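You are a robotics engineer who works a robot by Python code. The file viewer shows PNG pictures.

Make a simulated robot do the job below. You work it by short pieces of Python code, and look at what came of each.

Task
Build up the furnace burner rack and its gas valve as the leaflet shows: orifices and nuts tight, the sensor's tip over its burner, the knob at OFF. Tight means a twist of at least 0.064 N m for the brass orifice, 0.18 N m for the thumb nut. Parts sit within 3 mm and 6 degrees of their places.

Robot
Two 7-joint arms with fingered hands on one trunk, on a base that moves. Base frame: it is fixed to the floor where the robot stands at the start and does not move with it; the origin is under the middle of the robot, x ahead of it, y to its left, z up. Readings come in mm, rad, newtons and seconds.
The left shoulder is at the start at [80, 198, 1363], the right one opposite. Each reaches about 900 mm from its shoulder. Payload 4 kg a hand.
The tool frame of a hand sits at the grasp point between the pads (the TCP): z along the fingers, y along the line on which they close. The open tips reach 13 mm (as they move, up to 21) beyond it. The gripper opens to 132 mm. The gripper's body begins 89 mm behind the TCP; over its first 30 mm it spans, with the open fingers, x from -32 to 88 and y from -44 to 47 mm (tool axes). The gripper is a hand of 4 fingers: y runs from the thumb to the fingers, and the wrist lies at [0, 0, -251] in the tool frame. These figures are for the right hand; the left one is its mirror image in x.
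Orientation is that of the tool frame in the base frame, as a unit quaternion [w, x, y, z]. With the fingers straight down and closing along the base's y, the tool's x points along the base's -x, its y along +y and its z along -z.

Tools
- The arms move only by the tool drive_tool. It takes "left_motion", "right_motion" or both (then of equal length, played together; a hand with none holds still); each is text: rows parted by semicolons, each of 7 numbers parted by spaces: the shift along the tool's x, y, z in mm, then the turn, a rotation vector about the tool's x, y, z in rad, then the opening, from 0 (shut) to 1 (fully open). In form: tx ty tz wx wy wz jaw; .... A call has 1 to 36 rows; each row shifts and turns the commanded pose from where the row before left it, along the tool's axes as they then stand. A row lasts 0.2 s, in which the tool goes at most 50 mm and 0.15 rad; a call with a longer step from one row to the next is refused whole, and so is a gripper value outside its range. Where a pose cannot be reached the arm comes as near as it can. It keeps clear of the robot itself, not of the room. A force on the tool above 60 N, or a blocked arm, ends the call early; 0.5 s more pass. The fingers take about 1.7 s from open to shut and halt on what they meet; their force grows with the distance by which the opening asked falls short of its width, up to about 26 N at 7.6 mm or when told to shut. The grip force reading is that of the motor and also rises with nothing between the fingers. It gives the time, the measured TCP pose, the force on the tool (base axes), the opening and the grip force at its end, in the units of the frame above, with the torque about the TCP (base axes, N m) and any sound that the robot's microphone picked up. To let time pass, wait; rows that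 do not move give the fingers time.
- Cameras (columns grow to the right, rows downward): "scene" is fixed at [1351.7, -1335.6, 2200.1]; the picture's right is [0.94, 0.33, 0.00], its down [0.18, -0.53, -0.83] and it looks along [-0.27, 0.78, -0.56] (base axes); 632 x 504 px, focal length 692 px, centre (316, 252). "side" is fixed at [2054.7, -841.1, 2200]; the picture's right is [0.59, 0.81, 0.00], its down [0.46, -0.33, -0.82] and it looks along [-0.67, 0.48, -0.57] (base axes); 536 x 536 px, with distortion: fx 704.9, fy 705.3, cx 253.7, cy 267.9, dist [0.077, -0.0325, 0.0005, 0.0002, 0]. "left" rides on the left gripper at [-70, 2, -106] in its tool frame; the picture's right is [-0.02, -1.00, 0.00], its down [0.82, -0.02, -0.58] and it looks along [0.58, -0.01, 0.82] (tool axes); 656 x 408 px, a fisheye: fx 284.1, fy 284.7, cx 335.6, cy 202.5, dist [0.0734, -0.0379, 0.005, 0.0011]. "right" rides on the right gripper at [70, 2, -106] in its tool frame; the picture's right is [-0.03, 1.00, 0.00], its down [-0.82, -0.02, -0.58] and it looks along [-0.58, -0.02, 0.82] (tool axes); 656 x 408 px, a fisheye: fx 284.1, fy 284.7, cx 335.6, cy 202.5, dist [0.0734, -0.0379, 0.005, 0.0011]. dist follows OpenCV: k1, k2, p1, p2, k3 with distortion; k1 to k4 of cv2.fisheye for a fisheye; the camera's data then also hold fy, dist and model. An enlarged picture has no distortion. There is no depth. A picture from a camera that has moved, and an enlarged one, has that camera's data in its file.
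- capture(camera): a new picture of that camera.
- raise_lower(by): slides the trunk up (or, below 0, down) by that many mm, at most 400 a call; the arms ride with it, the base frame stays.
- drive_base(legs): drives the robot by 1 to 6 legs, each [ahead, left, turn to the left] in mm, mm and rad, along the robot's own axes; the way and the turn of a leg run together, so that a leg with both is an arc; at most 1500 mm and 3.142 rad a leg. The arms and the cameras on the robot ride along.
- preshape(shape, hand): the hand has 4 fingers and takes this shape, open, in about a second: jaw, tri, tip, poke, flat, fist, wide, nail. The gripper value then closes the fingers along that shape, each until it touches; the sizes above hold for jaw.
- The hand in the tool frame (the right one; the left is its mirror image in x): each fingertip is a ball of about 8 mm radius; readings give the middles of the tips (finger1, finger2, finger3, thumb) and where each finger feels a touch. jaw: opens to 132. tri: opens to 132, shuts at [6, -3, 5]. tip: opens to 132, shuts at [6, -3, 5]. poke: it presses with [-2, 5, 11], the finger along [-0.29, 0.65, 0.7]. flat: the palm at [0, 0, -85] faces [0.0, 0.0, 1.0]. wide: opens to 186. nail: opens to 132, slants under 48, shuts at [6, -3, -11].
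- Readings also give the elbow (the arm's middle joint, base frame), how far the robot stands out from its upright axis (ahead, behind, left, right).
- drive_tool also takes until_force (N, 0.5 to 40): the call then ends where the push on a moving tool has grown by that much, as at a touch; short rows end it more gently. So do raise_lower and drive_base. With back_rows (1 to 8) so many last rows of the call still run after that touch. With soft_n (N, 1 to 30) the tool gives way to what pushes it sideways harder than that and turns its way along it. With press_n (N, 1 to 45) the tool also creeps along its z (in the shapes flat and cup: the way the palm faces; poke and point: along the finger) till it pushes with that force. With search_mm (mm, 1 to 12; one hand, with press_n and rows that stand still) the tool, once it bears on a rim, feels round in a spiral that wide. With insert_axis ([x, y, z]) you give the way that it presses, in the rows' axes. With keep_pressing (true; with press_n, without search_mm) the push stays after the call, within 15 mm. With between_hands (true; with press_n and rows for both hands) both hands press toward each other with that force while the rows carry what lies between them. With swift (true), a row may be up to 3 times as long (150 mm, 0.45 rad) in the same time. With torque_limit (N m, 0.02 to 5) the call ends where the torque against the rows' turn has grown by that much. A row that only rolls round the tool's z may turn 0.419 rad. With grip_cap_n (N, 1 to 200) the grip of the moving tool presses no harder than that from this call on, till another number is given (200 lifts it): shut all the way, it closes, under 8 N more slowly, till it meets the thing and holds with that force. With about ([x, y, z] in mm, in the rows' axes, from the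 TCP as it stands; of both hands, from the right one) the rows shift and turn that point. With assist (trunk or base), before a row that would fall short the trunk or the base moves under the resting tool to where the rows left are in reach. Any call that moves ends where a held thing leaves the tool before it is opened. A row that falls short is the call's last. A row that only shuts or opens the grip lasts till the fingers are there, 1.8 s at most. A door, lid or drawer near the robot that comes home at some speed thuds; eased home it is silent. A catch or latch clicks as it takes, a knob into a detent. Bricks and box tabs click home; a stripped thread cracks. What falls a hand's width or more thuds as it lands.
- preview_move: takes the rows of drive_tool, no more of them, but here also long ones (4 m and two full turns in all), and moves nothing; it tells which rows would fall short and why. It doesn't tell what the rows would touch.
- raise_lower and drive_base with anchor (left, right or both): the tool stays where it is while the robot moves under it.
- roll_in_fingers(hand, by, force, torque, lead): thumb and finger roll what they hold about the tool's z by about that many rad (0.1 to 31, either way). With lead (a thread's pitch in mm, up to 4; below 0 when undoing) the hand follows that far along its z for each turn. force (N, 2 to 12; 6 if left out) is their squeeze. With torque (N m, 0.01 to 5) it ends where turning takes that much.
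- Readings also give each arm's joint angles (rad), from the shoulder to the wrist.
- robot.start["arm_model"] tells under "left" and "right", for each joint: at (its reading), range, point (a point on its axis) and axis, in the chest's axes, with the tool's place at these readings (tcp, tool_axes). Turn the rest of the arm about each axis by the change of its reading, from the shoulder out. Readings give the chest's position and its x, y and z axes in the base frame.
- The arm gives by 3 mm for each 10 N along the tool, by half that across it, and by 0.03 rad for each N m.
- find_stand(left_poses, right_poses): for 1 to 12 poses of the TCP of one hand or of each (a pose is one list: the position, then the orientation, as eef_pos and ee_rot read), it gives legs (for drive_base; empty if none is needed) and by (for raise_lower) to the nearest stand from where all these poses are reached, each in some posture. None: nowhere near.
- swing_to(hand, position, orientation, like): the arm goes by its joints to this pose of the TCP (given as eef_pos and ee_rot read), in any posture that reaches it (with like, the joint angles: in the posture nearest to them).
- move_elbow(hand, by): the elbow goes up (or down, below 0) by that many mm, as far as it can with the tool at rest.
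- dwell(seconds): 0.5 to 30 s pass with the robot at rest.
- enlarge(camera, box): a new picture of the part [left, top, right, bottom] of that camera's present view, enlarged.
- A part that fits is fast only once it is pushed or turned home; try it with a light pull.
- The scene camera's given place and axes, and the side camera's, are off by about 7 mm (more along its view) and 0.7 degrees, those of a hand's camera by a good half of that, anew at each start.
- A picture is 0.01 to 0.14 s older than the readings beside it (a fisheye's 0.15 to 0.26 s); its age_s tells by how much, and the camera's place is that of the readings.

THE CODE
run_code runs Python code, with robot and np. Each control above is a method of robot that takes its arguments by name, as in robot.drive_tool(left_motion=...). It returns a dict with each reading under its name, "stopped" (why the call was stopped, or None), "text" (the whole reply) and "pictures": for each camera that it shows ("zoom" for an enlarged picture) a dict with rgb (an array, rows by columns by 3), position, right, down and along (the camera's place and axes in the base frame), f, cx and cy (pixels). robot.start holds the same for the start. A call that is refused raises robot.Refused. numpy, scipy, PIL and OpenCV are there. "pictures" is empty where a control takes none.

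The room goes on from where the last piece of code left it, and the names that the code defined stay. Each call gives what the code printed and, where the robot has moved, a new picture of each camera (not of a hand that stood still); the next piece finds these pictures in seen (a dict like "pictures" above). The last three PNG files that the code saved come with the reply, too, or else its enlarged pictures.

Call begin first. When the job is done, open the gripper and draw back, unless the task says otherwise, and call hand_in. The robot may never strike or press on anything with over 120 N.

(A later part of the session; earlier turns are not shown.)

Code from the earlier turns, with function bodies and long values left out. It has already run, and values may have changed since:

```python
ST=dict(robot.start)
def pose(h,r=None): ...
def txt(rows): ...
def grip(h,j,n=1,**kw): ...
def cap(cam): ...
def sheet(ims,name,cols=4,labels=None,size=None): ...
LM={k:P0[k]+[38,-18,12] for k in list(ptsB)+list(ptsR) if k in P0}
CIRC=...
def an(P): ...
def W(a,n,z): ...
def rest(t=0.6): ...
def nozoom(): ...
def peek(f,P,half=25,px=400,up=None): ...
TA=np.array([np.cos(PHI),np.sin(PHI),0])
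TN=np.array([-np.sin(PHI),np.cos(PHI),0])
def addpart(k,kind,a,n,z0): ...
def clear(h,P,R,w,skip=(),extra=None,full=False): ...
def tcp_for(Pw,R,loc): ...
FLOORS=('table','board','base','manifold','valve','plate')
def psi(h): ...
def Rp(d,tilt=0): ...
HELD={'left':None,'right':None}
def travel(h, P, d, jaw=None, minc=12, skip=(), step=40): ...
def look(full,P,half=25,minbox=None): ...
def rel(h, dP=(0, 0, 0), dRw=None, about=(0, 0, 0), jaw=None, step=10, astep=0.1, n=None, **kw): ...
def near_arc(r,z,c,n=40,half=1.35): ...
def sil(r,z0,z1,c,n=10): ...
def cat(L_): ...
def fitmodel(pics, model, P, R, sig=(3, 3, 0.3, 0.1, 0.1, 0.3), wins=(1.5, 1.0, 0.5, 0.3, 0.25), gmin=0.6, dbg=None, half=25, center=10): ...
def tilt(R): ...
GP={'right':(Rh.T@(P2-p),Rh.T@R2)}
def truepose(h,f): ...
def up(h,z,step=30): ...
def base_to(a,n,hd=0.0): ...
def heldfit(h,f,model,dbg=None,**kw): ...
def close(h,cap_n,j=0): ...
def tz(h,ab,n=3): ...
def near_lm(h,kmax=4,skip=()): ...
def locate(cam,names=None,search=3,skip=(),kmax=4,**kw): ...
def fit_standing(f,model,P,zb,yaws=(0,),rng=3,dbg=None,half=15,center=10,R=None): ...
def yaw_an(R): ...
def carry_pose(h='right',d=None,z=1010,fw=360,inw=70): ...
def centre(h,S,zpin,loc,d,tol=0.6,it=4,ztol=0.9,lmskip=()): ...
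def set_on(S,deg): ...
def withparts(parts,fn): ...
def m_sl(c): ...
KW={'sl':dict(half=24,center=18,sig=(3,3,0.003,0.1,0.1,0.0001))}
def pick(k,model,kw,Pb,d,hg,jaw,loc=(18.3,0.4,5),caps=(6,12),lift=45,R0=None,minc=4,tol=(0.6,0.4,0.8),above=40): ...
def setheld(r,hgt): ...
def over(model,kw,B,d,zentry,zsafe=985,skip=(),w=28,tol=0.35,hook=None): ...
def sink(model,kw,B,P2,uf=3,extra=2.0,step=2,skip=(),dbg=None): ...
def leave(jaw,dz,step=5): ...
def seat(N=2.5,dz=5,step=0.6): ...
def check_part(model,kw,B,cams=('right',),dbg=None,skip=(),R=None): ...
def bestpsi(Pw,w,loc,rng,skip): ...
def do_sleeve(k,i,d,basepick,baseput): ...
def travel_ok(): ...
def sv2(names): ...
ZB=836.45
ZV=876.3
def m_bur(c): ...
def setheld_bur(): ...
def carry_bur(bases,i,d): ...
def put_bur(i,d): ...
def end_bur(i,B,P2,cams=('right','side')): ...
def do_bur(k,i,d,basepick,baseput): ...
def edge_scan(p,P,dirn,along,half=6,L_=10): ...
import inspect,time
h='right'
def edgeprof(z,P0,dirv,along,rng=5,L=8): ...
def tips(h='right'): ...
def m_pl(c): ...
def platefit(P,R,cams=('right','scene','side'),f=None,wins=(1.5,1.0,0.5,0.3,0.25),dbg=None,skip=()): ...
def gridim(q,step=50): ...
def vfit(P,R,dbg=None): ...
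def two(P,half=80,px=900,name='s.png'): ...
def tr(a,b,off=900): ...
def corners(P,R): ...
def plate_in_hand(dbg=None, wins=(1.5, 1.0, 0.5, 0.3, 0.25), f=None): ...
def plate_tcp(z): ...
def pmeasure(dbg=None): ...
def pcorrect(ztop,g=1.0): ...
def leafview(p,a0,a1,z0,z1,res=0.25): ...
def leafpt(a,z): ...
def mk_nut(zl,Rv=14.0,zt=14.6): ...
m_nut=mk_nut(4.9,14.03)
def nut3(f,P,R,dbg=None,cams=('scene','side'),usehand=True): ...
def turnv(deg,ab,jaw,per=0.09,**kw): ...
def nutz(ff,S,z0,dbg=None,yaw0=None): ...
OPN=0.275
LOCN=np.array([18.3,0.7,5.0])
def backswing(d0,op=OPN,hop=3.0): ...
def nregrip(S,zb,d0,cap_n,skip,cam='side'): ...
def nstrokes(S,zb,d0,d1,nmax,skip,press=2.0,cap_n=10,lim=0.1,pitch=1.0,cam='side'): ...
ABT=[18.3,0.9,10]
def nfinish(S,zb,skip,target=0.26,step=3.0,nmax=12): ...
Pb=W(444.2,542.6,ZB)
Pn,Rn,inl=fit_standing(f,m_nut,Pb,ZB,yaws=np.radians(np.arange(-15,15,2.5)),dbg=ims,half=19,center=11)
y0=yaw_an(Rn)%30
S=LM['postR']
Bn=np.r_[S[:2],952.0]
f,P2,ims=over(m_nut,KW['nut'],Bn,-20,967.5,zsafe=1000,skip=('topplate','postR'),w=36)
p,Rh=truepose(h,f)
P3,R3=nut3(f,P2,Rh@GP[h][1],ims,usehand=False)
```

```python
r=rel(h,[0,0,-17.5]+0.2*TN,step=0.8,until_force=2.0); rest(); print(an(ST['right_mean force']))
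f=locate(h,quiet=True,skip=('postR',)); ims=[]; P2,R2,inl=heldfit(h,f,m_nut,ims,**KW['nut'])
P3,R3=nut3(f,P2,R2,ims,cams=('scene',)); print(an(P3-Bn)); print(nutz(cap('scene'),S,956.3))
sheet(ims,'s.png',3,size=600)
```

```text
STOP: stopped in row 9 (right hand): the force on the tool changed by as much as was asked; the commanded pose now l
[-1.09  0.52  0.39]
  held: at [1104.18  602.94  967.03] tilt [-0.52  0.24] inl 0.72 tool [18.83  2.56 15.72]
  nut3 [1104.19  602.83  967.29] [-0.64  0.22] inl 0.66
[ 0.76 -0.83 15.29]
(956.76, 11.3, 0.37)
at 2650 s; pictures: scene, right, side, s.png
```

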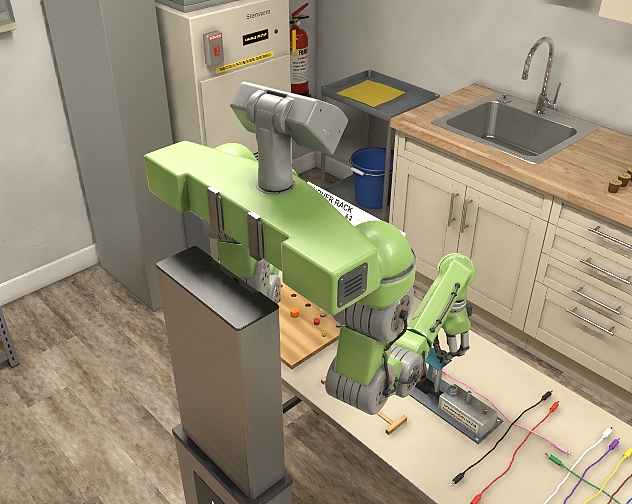

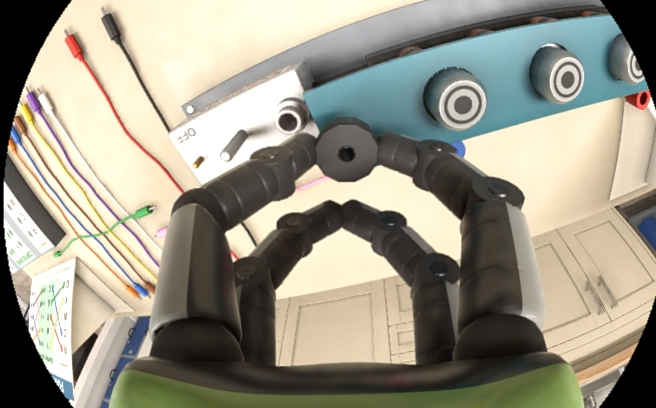

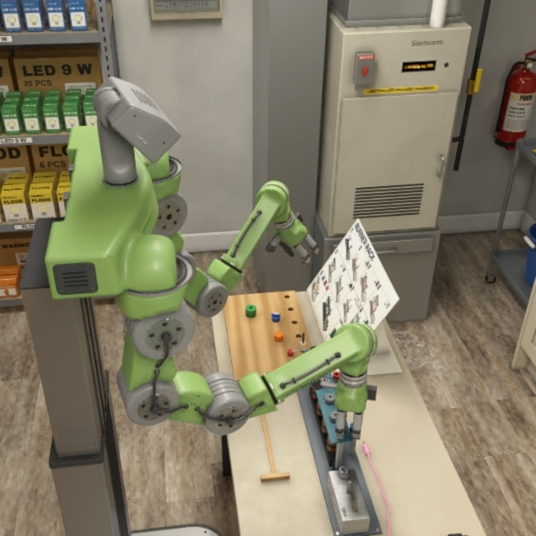

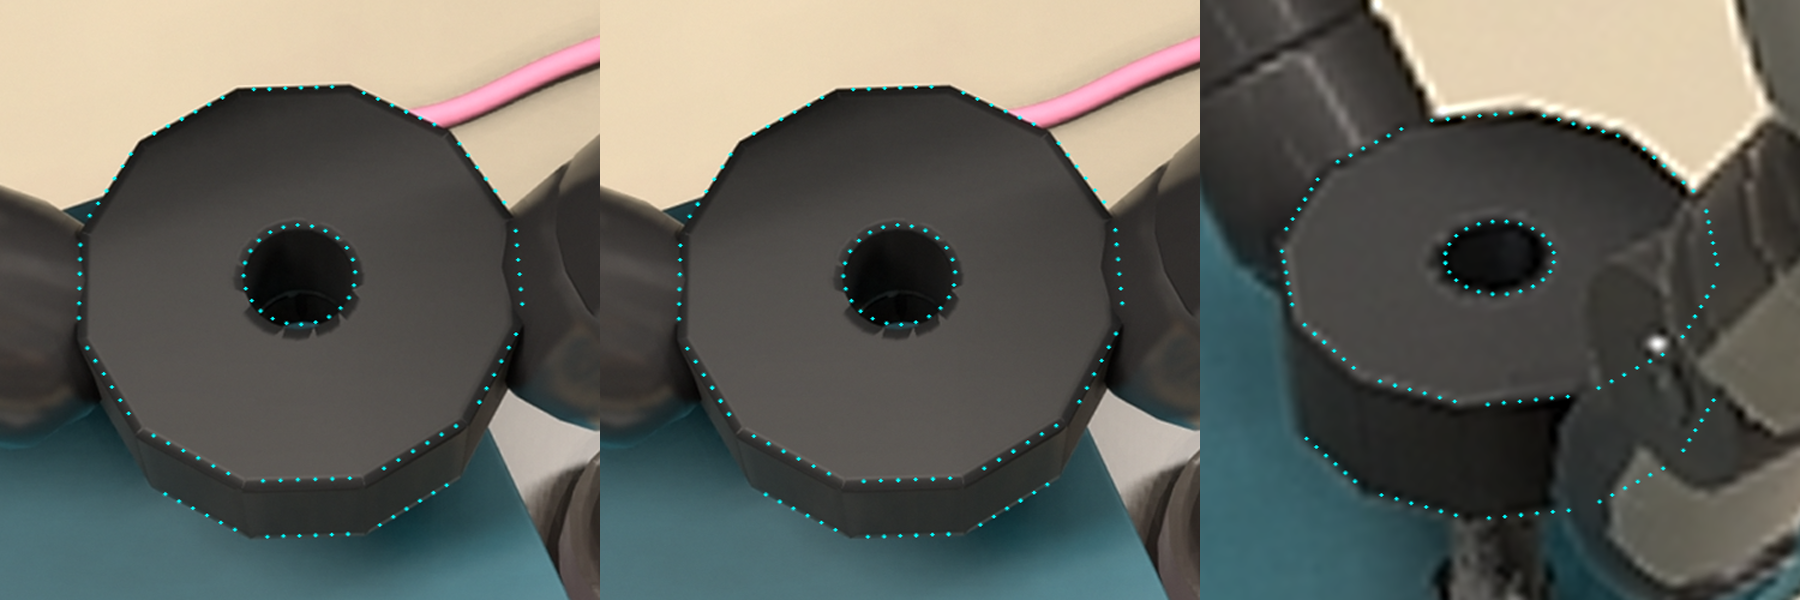

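```python
def nutover(tol=0.35,zh=969.3,cams=('scene',),skip=('postR',)):
    global f,P2,R2,P3,R3
    for i in range(5):
        rest(); f=locate(h,quiet=True,skip=skip); P2,R2,inl=heldfit(h,f,m_nut,**KW['nut']); P3,R3=nut3(f,P2,R2,cams=cams); e=np.r_[Bn[:2],zh]-P3
        if np.linalg.norm(e[:2])<tol and abs(e[2])<1: return True
        rel(h,e*0.85,step=1.0)
rel(h,[0,0,1.8],step=0.9); print(nutover())
r=rel(h,[0,0,-15.5],step=0.8,until_force=2.0); rest(); print(an(ST['right_mean force']))
f=locate(h,quiet=True,skip=('postR',)); ims=[]; P2,R2,inl=heldfit(h,f,m_nut,ims,**KW['nut'])
P3,R3=nut3(f,P2,R2,ims,cams=('scene',)); print(an(P3-Bn))
sheet(ims,'s.png',3,size=600)
```

```text
held: at [1103.93  603.32  968.53] tilt [-0.19  0.9 ] inl 0.75 tool [18.98  2.5  15.72]
  nut3 [1103.97  603.33  968.51] [-0.48  0.87] inl 0.68
  held: at [1103.99  603.27  968.54] tilt [-0.59  1.27] inl 0.69 tool [19.03  2.41 15.72]
  nut3 [1103.98  603.33  968.51] [-0.54  0.96] inl 0.68
  held: at [1103.04  603.46  969.29] tilt [-0.56  1.2 ] inl 0.68 tool [19.03  2.41 15.72]
  nut3 [1103.02  603.56  969.26] [-0.44  0.85] inl 0.65
  held: at [1102.99  603.54  969.27] tilt [-0.36  1.09] inl 0.71 tool [19.03  2.44 15.72]
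  nut3 [1102.99  603.64  969.19] [-0.39  0.82] inl 0.65
  held: at [1103.6   603.25  969.69] tilt [-0.3   1.15] inl 0.72 tool [19.05  2.43 15.72]
  nut3 [1103.58  603.36  969.6 ] [-0.26  0.83] inl 0.65
True
  STOP: stopped in row 16 (right hand): the force on the tool changed by as much as was asked; the commanded pose now 
[-1.42  0.63 -0.18]
  held: at [1103.83  603.49  959.03] tilt [0.12 2.18] inl 0.63 tool [19.26  2.5  15.71]
  nut3 [1104.04  603.57  959.16] [-1.32  0.83] inl 0.68
[ 0.6  -0.08  7.16]
at 2659 s; pictures: scene, right, side, s.png
```

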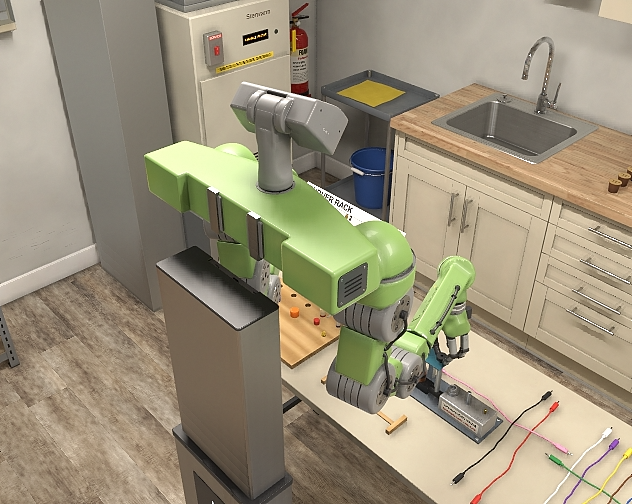

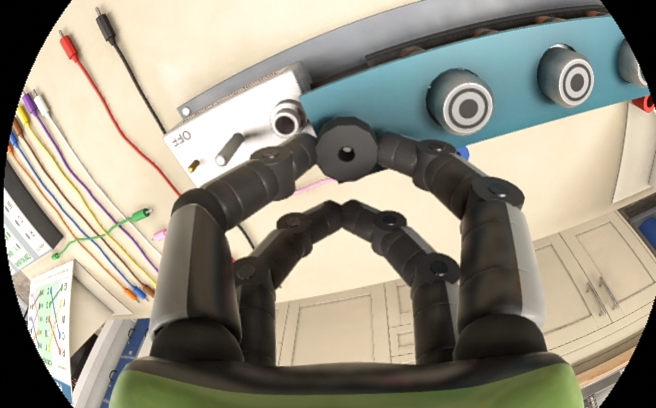

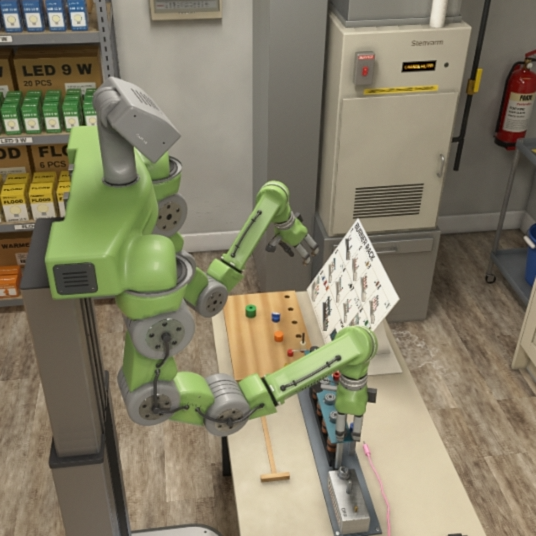

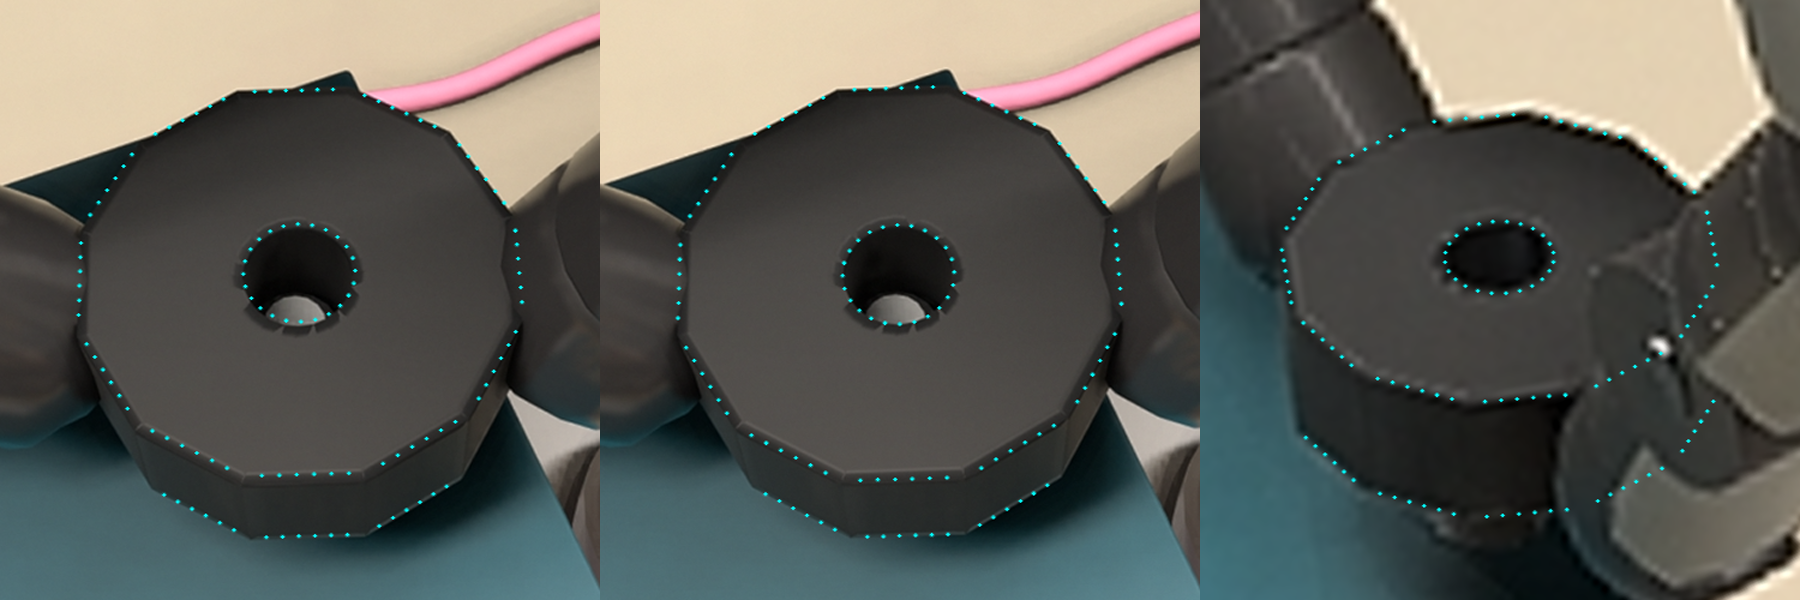

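```python
rel(h,-0.7*TA+0.25*TN,step=0.7); rest(); print(an(ST['right_mean force']))
r=rel(h,[0,0,-5],step=0.6,until_force=2.0); rest(); print(an(ST['right_mean force']))
f=locate(h,quiet=True,skip=('postR',)); ims=[]; P2,R2,inl=heldfit(h,f,m_nut,ims,**KW['nut'])
P3,R3=nut3(f,P2,R2,ims,cams=('scene',)); print(an(P3-Bn),nutz(cap('scene'),S,956.4))
if P3[2]<957.2 and np.linalg.norm(tilt(R3))<2.5:
    ABN=GP[h][0].copy()
    print(robot.preview_move(right_motion=txt([[0,0,0,0,0,np.radians(90)/12,0]]*12))['text'][:200])
    r=turnv(88,ABN,0,per=0.08,press_n=2.5,torque_limit=0.1); print(tz(h,ABN,2),psi(h),ST['right_joint angles'])
    f=locate(h,quiet=True,skip=('postR',)); P2,R2,inl=heldfit(h,f,m_nut,ims,**KW['nut']); print(f['n'],near_lm(h,6,('postR',)))
    print(nutz(cap('side'),S,956,ims),nutz(cap('scene'),S,956,ims))
sheet(ims,'s.png',3,size=500)
```

```text
[-0.15  0.2  -0.17]
  STOP: stopped in row 8 (right hand): the force on the tool changed by as much as was asked; the commanded pose now l
[-0.84 -0.77  0.09]
  held: at [1103.13  603.37  956.16] tilt [1.04 2.76] inl 0.76 tool [19.57  2.42 15.69]
  nut3 [1103.11  603.53  956.41] [0.97 0.99] inl 0.67
[-0.32 -0.13  4.41] (956.63, 10.4, 0.61)
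every row is in reach
right fingertips at the last pose, as now bent (base frame): [[1279.0, 34.0, 966.0], [1290.0, -4.0, 967.0], [1282.0, -11.0, 967.0], [1249.0, 10.0, 965.0]]
(0.02224080253798133, array([-1.4 ,  1.3 ,  2.28])) -107.85065680352336 [-0.208, -0.108, 0.702, 1.386, 1.983, 2.709, 2.505]
  held: at [1103.44  603.37  955.54] tilt [2.41 1.64] inl 0.78 tool [19.18  2.08 15.74]
1 ['b4']
(956.47, 13.7, 0.68) (955.99, 9.4, 0.33)
at 2669 s; pictures: scene, right, side, s.png
```

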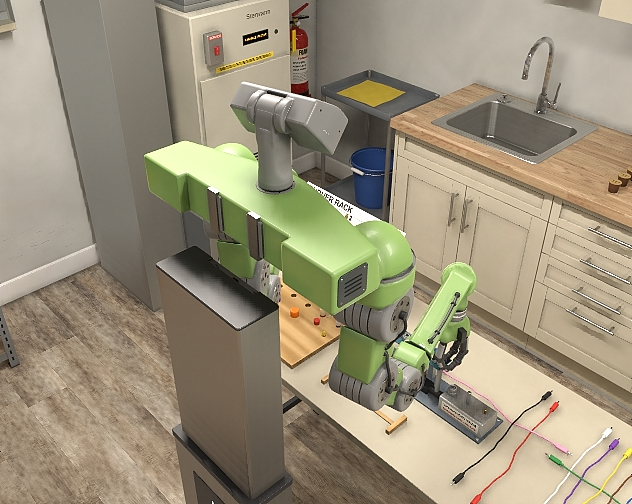

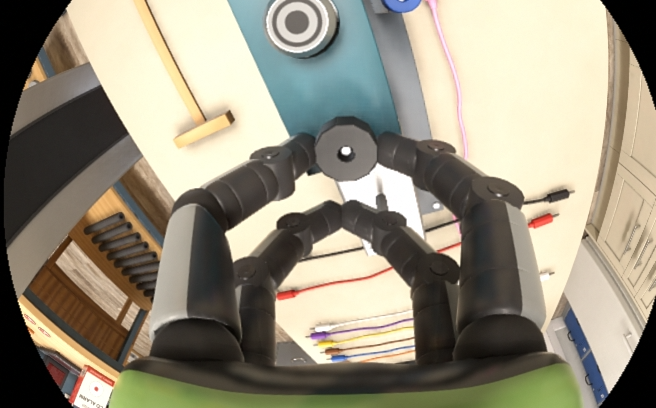

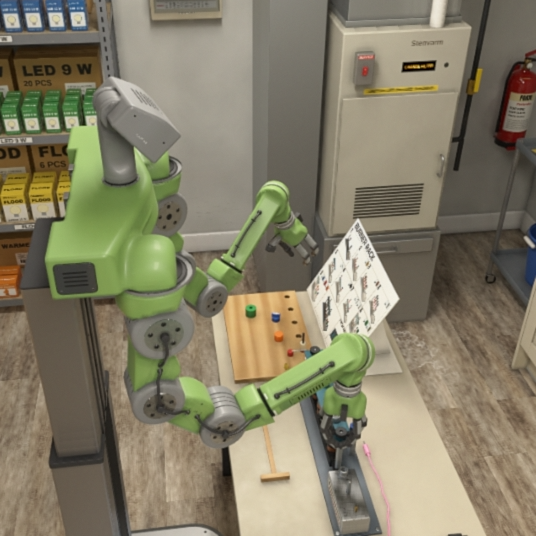

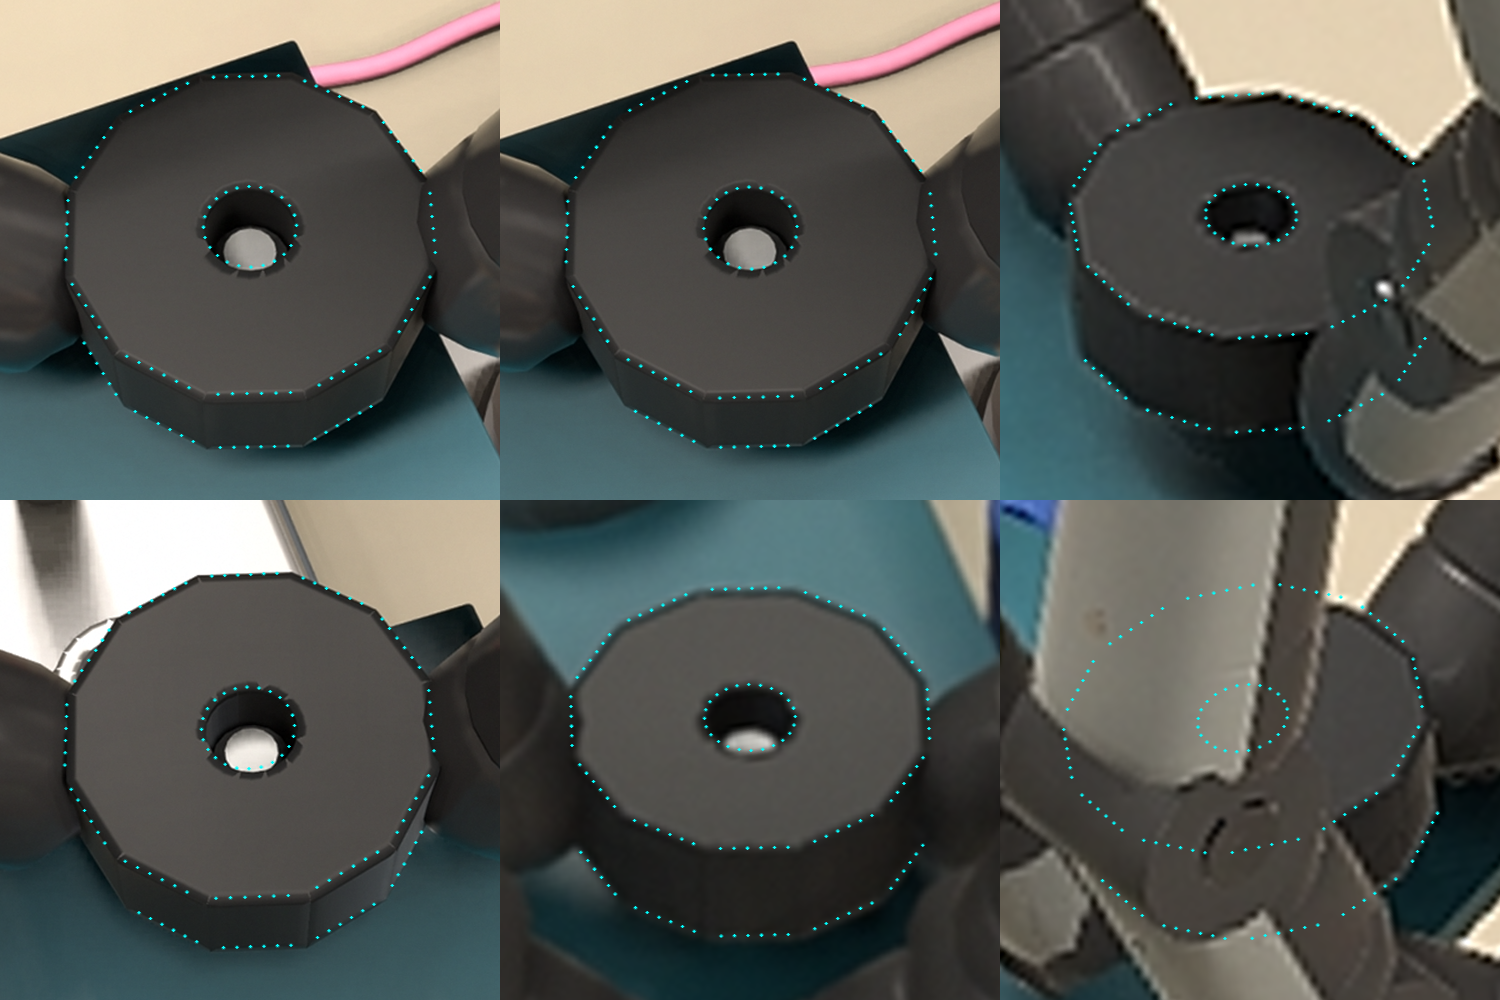

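```python
def nregrip(S,zb,d0,cap_n,skip,cam='side',flat=True,meas=True):
    grip(h,OPN); rest(0.5); HELD[h]=None; backswing(d0); d=d0; msg=''
    if meas:
        rest(0.5); zc,yw,inl=nutz(cap(cam),S,zb); msg=str((zc,yw,inl))
        if inl>0.6 and abs(zc-zb)<1.2: zb=zb+0.7*(zc-zb)
        if flat:
            f=locate(h,quiet=True,skip=skip,kmax=3); zh,yh,ih=nutz(f,S,zb); msg+=' hand '+str((zh,yh,ih))
            yw2=yh if ih>0.55 else yw; d=d0+((yw2-d0+20)%30-20)
    f=centre(h,S,zb+11.2,LOCN,d,tol=0.5 if flat else 0.7,ztol=0.7 if flat else 0.9,lmskip=skip); close(h,cap_n)
    print('  regrip: z',msg,'psi %.1f'%psi(h),'e',f['e'],'n',f['n']); return zb
def nstrokes(S,zb,d0,d1,nmax,skip,press=2.0,cap_n=10,lim=0.1,pitch=1.0,cam='side',flat=True):
    for i in range(nmax):
        zb=nregrip(S,zb,d0,cap_n,skip,cam,flat); ps0=psi(h); kw=dict(press_n=press) if press else {}
        room=np.degrees(2.9-ST['right_joint angles'][6])
        r=turnv(min((ps0-d1)%360,room),[18.3,0.9,10],0,per=0.1,torque_limit=lim,**kw); t,F=tz(h,[18.3,0.9,10],2); done=(ps0-psi(h))%360; zb-=pitch*done/360
        print('stroke',i,'turned %.0f torque %.3f'%(done,t),F,'zb %.2f'%zb,'j7',ST['right_joint angles'][6],'t',ST['time_s'])
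        if r['stopped'] or t>0.06: return zb,True
    return zb,False
t0=time.time(); zb,tight=nstrokes(S,956.4,-17,-128,5,('postR',),cam='scene',flat=False); print(time.time()-t0); nozoom()
```

```text
regrip: z (956.41, 12.1, 0.72) psi -16.9 e [-0.14 -0.33  0.29] n 3
stroke 0 turned 101 torque 0.017 [0.74 0.94 1.79] zb 956.13 j7 2.702 t 2685.8
  regrip: z (955.97, 4.4, 0.73) psi -16.7 e [-0.11  0.46  0.84] n 3
stroke 1 turned 103 torque 0.044 [-0.07  1.28  1.54] zb 955.73 j7 2.688 t 2700.7
  regrip: z (955.62, 24.3, 0.79) psi -17.3 e [-0.07  0.07  0.63] n 3
stroke 2 turned 104 torque 0.021 [-0.32  1.94  1.69] zb 955.37 j7 2.695 t 2715.8
  regrip: z (955.56, 20.2, 0.75) psi -17.0 e [-0.14  0.33  0.59] n 3
stroke 3 turned 105 torque 0.010 [-0.22  2.46  2.02] zb 955.21 j7 2.683 t 2730.9
  regrip: z (955.25, 8.5, 0.77) psi -16.8 e [-0.2   0.36 -0.15] n 3
stroke 4 turned 105 torque 0.023 [0.34 1.93 1.96] zb 954.95 j7 2.665 t 2745.6
216.78983640670776
at 2746 s; pictures: scene, right, side, n.png
```

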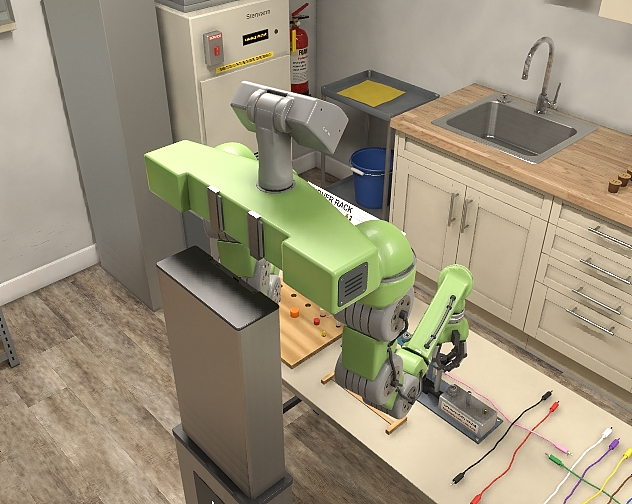

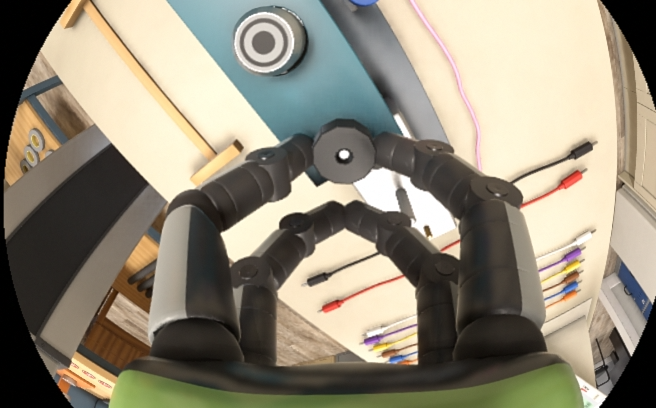

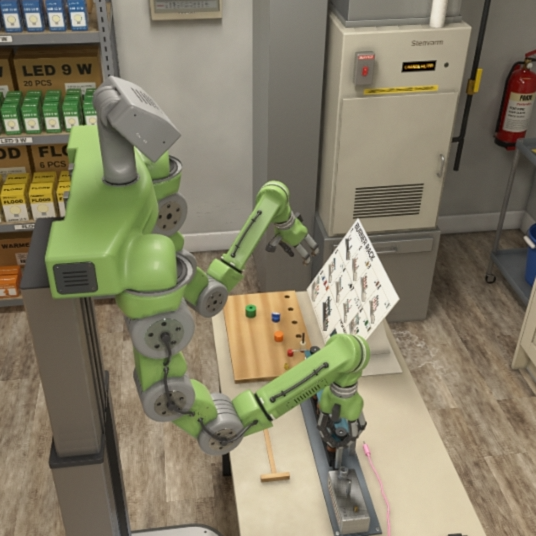

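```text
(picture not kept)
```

```python
print(an(ST['right_elbow']))
t0=time.time(); zb,tight=nstrokes(S,zb,-18,-128,10,('postR',),press=1.5,cam='scene',flat=False); print(time.time()-t0,tight,psi(h)); nozoom()
```

```text
[1182.37  312.01 1113.9 ]
  regrip: z (954.93, 25.1, 0.76) psi -17.8 e [0.31 0.25 0.12] n 3
stroke 0 turned 104 torque -0.010 [-0.01  1.02  1.57] zb 954.65 j7 2.702 t 2760.9
  regrip: z (954.52, 15.9, 0.79) psi -18.2 e [-0.44 -0.14  0.54] n 3
stroke 1 turned 105 torque 0.018 [1.02 0.79 1.47] zb 954.27 j7 2.7 t 2778.0
  regrip: z (954.35, 2.7, 0.75) psi -18.2 e [-0.47  0.02 -0.05] n 3
stroke 2 turned 104 torque 0.018 [-0.71  1.34  2.  ] zb 954.04 j7 2.726 t 2793.7
  regrip: z (954.12, 19.9, 0.72) psi -18.0 e [0.07 0.01 0.53] n 3
stroke 3 turned 104 torque 0.035 [2.14 0.47 2.21] zb 953.81 j7 2.719 t 2810.2
  regrip: z (953.85, 4.8, 0.69) psi -17.9 e [-0.41 -0.52 -0.55] n 3
stroke 4 turned 105 torque 0.015 [0.73 0.17 1.44] zb 953.55 j7 2.726 t 2826.0
  regrip: z (953.51, 25.4, 0.77) psi -18.3 e [ 0.1  -0.18  0.78] n 3
stroke 5 turned 105 torque 0.036 [ 1.2  -0.12  1.73] zb 953.23 j7 2.702 t 2840.5
  regrip: z (953.22, 16.9, 0.69) psi -17.8 e [-0.24 -0.01  0.8 ] n 3
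stroke 6 turned 106 torque 0.021 [1.08 0.92 2.1 ] zb 952.93 j7 2.73 t 2855.9
  regrip: z (953.04, 4.1, 0.69) psi -18.2 e [-0.31  0.22  0.74] n 3
stroke 7 turned 106 torque 0.020 [-0.09  1.79  2.16] zb 952.71 j7 2.717 t 2871.6
  regrip: z (952.7, 21.2, 0.63) psi -18.4 e [0.52 0.29 0.5 ] n 3
  STOP: stopped in row 19 (right hand): the torque grew by the amount asked; the commanded pose is now the measured on
stroke 8 turned 104 torque 0.099 [ 0.64 -0.19  0.23] zb 952.41 j7 2.693 t 2888.2
464.3333041667938 True -122.53497678399138
at 2888 s; pictures: scene, side, n.png
```

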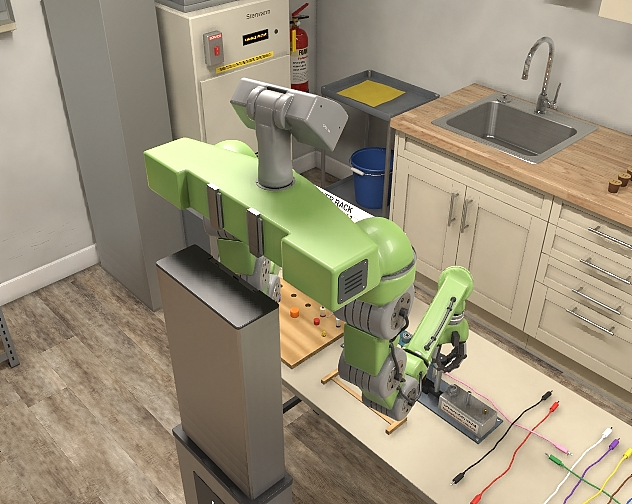

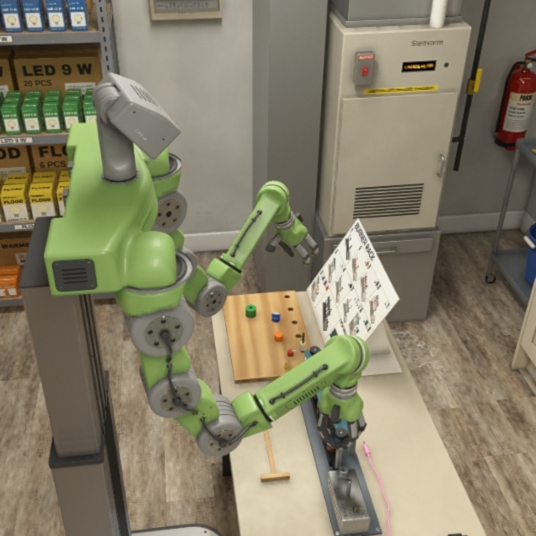

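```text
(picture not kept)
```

```python
zb=nregrip(S,952.35,-32,24,('postR',),cam='scene')
for i,st in enumerate((10,10,10,8,7,6,5,4)):
    turnv(st,ABT,0,per=0.03,torque_limit=0.25)
    t,F=tz(h,ABT,3); f=locate(h,quiet=True,skip=('postR',),kmax=3); print('psi %.1f torque %.3f'%(psi(h),t),F,'nut',nutz(f,S,zb),'gf',ST['right_gripper_force'])
    if t>0.255: break
print(tz(h,ABT,4)); nozoom()
```

```text
regrip: z (952.55, 26.5, 0.59) hand (952.3, 29.6, 0.73) psi -30.7 e [-0.06 -0.11  0.51] n 3
psi -40.1 torque 0.121 [-1.32  0.77 -0.12] nut (952.65, 24.6, 0.64) gf 23.9
psi -50.4 torque 0.134 [-0.92  1.14 -0.06] nut (952.26, 14.5, 0.7) gf 23.9
psi -60.4 torque 0.187 [ 1.04  1.55 -0.1 ] nut (951.92, 5.4, 0.68) gf 24.0
psi -68.2 torque 0.221 [0.5  2.52 0.17] nut (952.19, 28.0, 0.7) gf 23.8
psi -75.1 torque 0.205 [0.27 2.74 0.16] nut (952.78, 21.5, 0.86) gf 24.0
psi -81.1 torque 0.250 [0.16 2.4  0.21] nut (952.27, 16.4, 0.66) gf 24.2
psi -86.2 torque 0.255 [-1.22  1.54  0.07] nut (951.29, 13.1, 0.74) gf 24.1
(0.2579738736366792, array([-1.43,  1.36,  0.15]))
at 2922 s; pictures: scene, right, side, n.png
```

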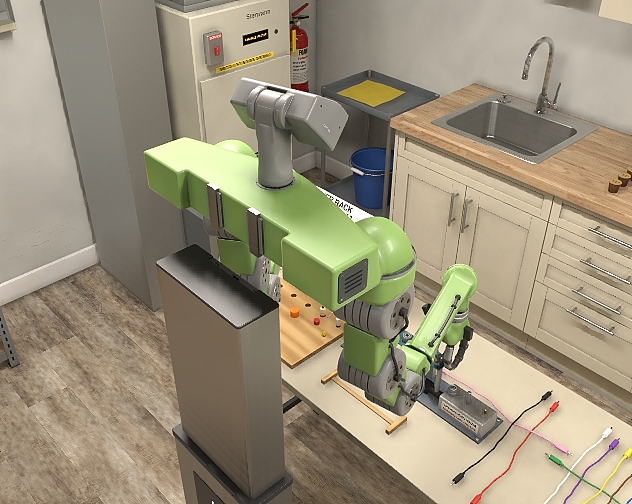

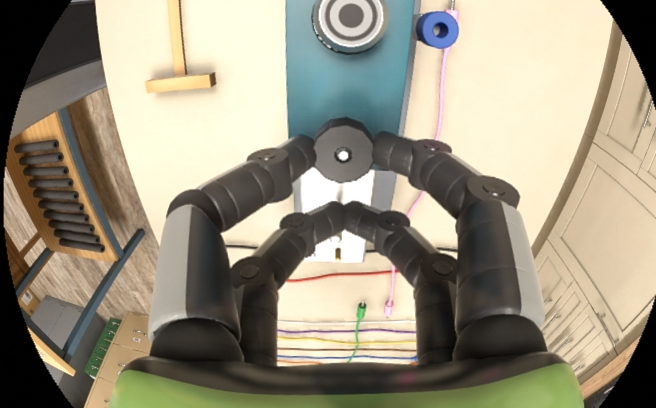

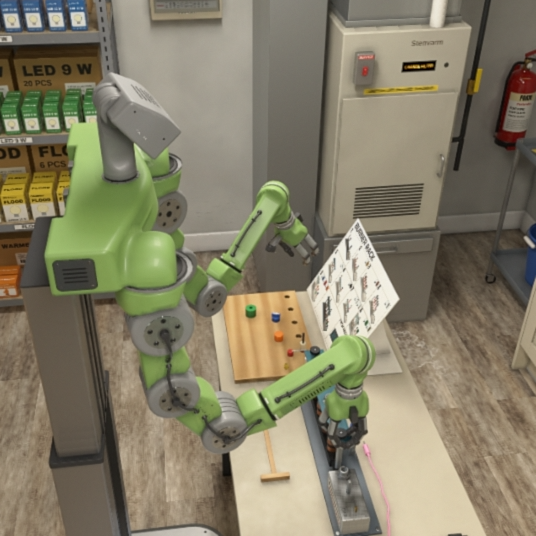

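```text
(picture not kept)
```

```python
leave(OPN,45); addpart('nutR','nut',1103.43,603.66,952); CIRC_OLD['postR']=CIRC.pop('postR')
grip(h,0.6); travel(h,W(1180,590,1000),0,jaw=0.6); rest()
f=locate(h,quiet=True); print(f['n'],near_lm(h,6)); print({k:an(LM[k]) for k in LM if k in('reg','stem','shaft','orange','red','spring','ign','knob','sen')})
ims=[]
for P,hf in((W(1150.3,603.6,888),22),(W(1198.3,603.7,897),26),(W(1248.3,607.7,884),18)):
    for ff in(f,cap('scene'),cap('side')):
        q=peek(ff,P,hf,520); ims.append(q['rgb'] if q else np.zeros((520,520,3),np.uint8))
sheet(ims,'s.png',3)
```

```text
4 ['b4', 'reg', 'b3', 'boltFR', 'redS', 'boltBL']
{'orange': array([609.35, 542.06, 857.2 ]), 'red': array([682.82, 564.29, 850.87]), 'ign': array([669.52, 602.83, 903.26]), 'spring': array([733.7 , 543.34, 849.79]), 'reg': array([1150.33,  603.57,  896.2 ]), 'stem': array([1198.3,  603.7,  916.1]), 'shaft': array([1248.3,  607.7,  890.4]), 'knob': array([517.76, 548.39, 858.  ])}
at 2932 s; pictures: scene, right, side, s.png
```

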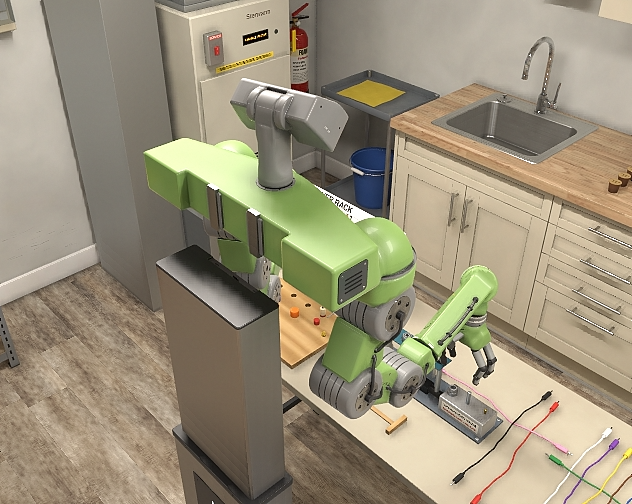

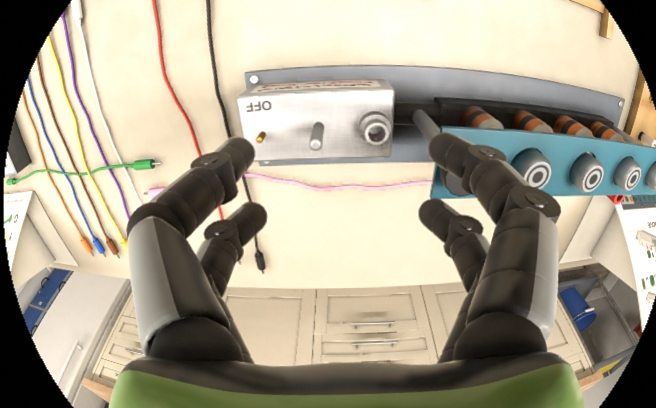

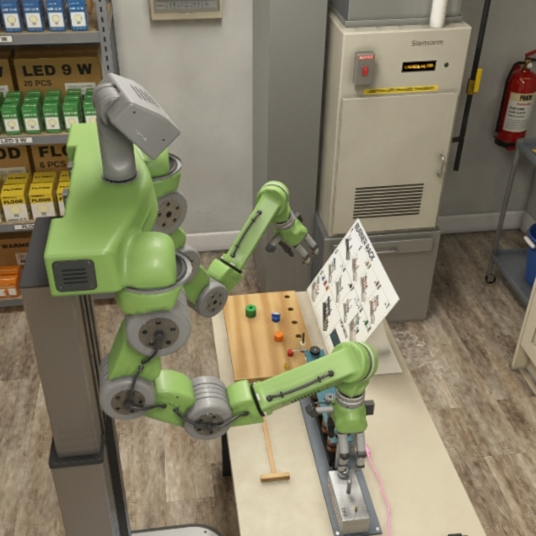

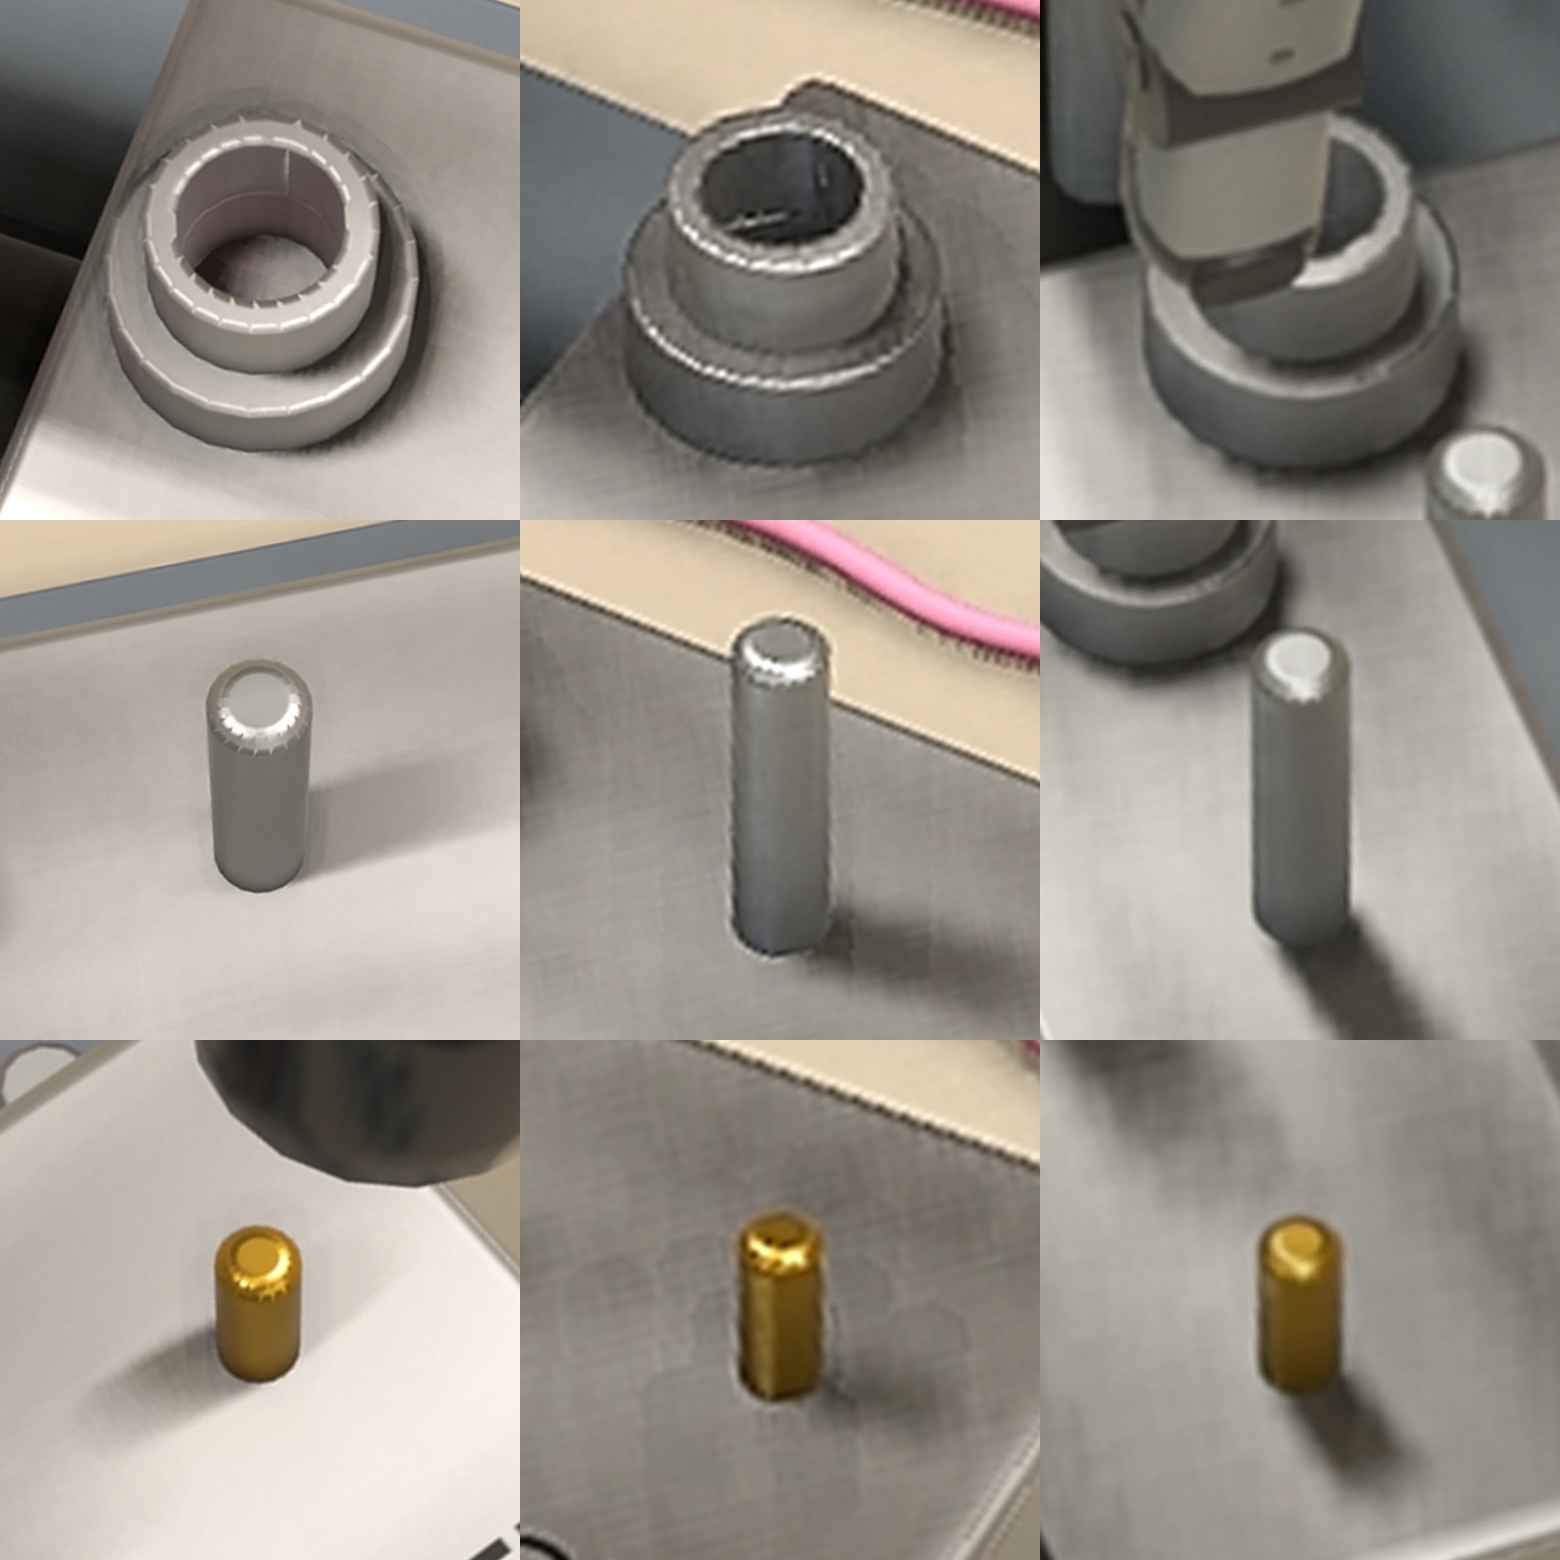

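```python
def mk_pin(r,H,fil):
    def m(c): return cat([sil(r,0.5,H-fil-0.5,c,14),near_arc(r,0.1,c,16,1.2)])
    return m
ims=[]; fs=cap('scene'); fd=cap('side')
for k,r_,H,fil in(('stem',5,39.8,2.5),('shaft',3,14.1,1.5)):
    P=np.r_[LM[k][:2],ZV]
    for name,cams in(('all',(f,fs,fd)),('fixed',(fs,fd))):
        pics=[look(ff,P+[0,0,H/2],H/2+8) for ff in cams]
        P_,R_,inl=fitmodel(pics,mk_pin(r_,H,fil),P,np.eye(3),sig=(2,2,1,0.001,0.001,0.0001),wins=(1.0,0.6,0.4,0.3),dbg=ims if name=='all' else None,half=H/2+5,center=H/2); print(k,name,an(P_),inl)
sheet(ims,'s.png',3,size=400)
travel(h,carry_pose(z=1025),0,jaw=0.6); base_to(720,135)
travel(h,W(700,560,990),0); rest(); f=locate(h,quiet=True); print(f['n'],near_lm(h,6))
ims=[]
for P,hf in((W(668.5,603.5,868),42),(W(734.5,590,868),42)):
    for ff in(f,cap('scene'),cap('side')):
        q=peek(ff,P,hf,640); ims.append(q['rgb'] if q else np.zeros((640,640,3),np.uint8))
sheet(ims,'r.png',3)
```

```text
stem all [1198.31  603.69  876.78] 0.8787878787878788
stem fixed [1198.32  603.7   876.92] 0.9090909090909091
shaft all [1248.15  607.77  876.8 ] 0.9545454545454546
shaft fixed [1248.25  607.7   877.  ] 0.9545454545454546
  base [720.44 131.58   0.  ] 0.007 None
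4 ['b1', 'b2', 'boltFL', 'green', 'boltBL', 'h2']
at 2938 s; pictures: scene, right, left, side, s.png, r.png
```

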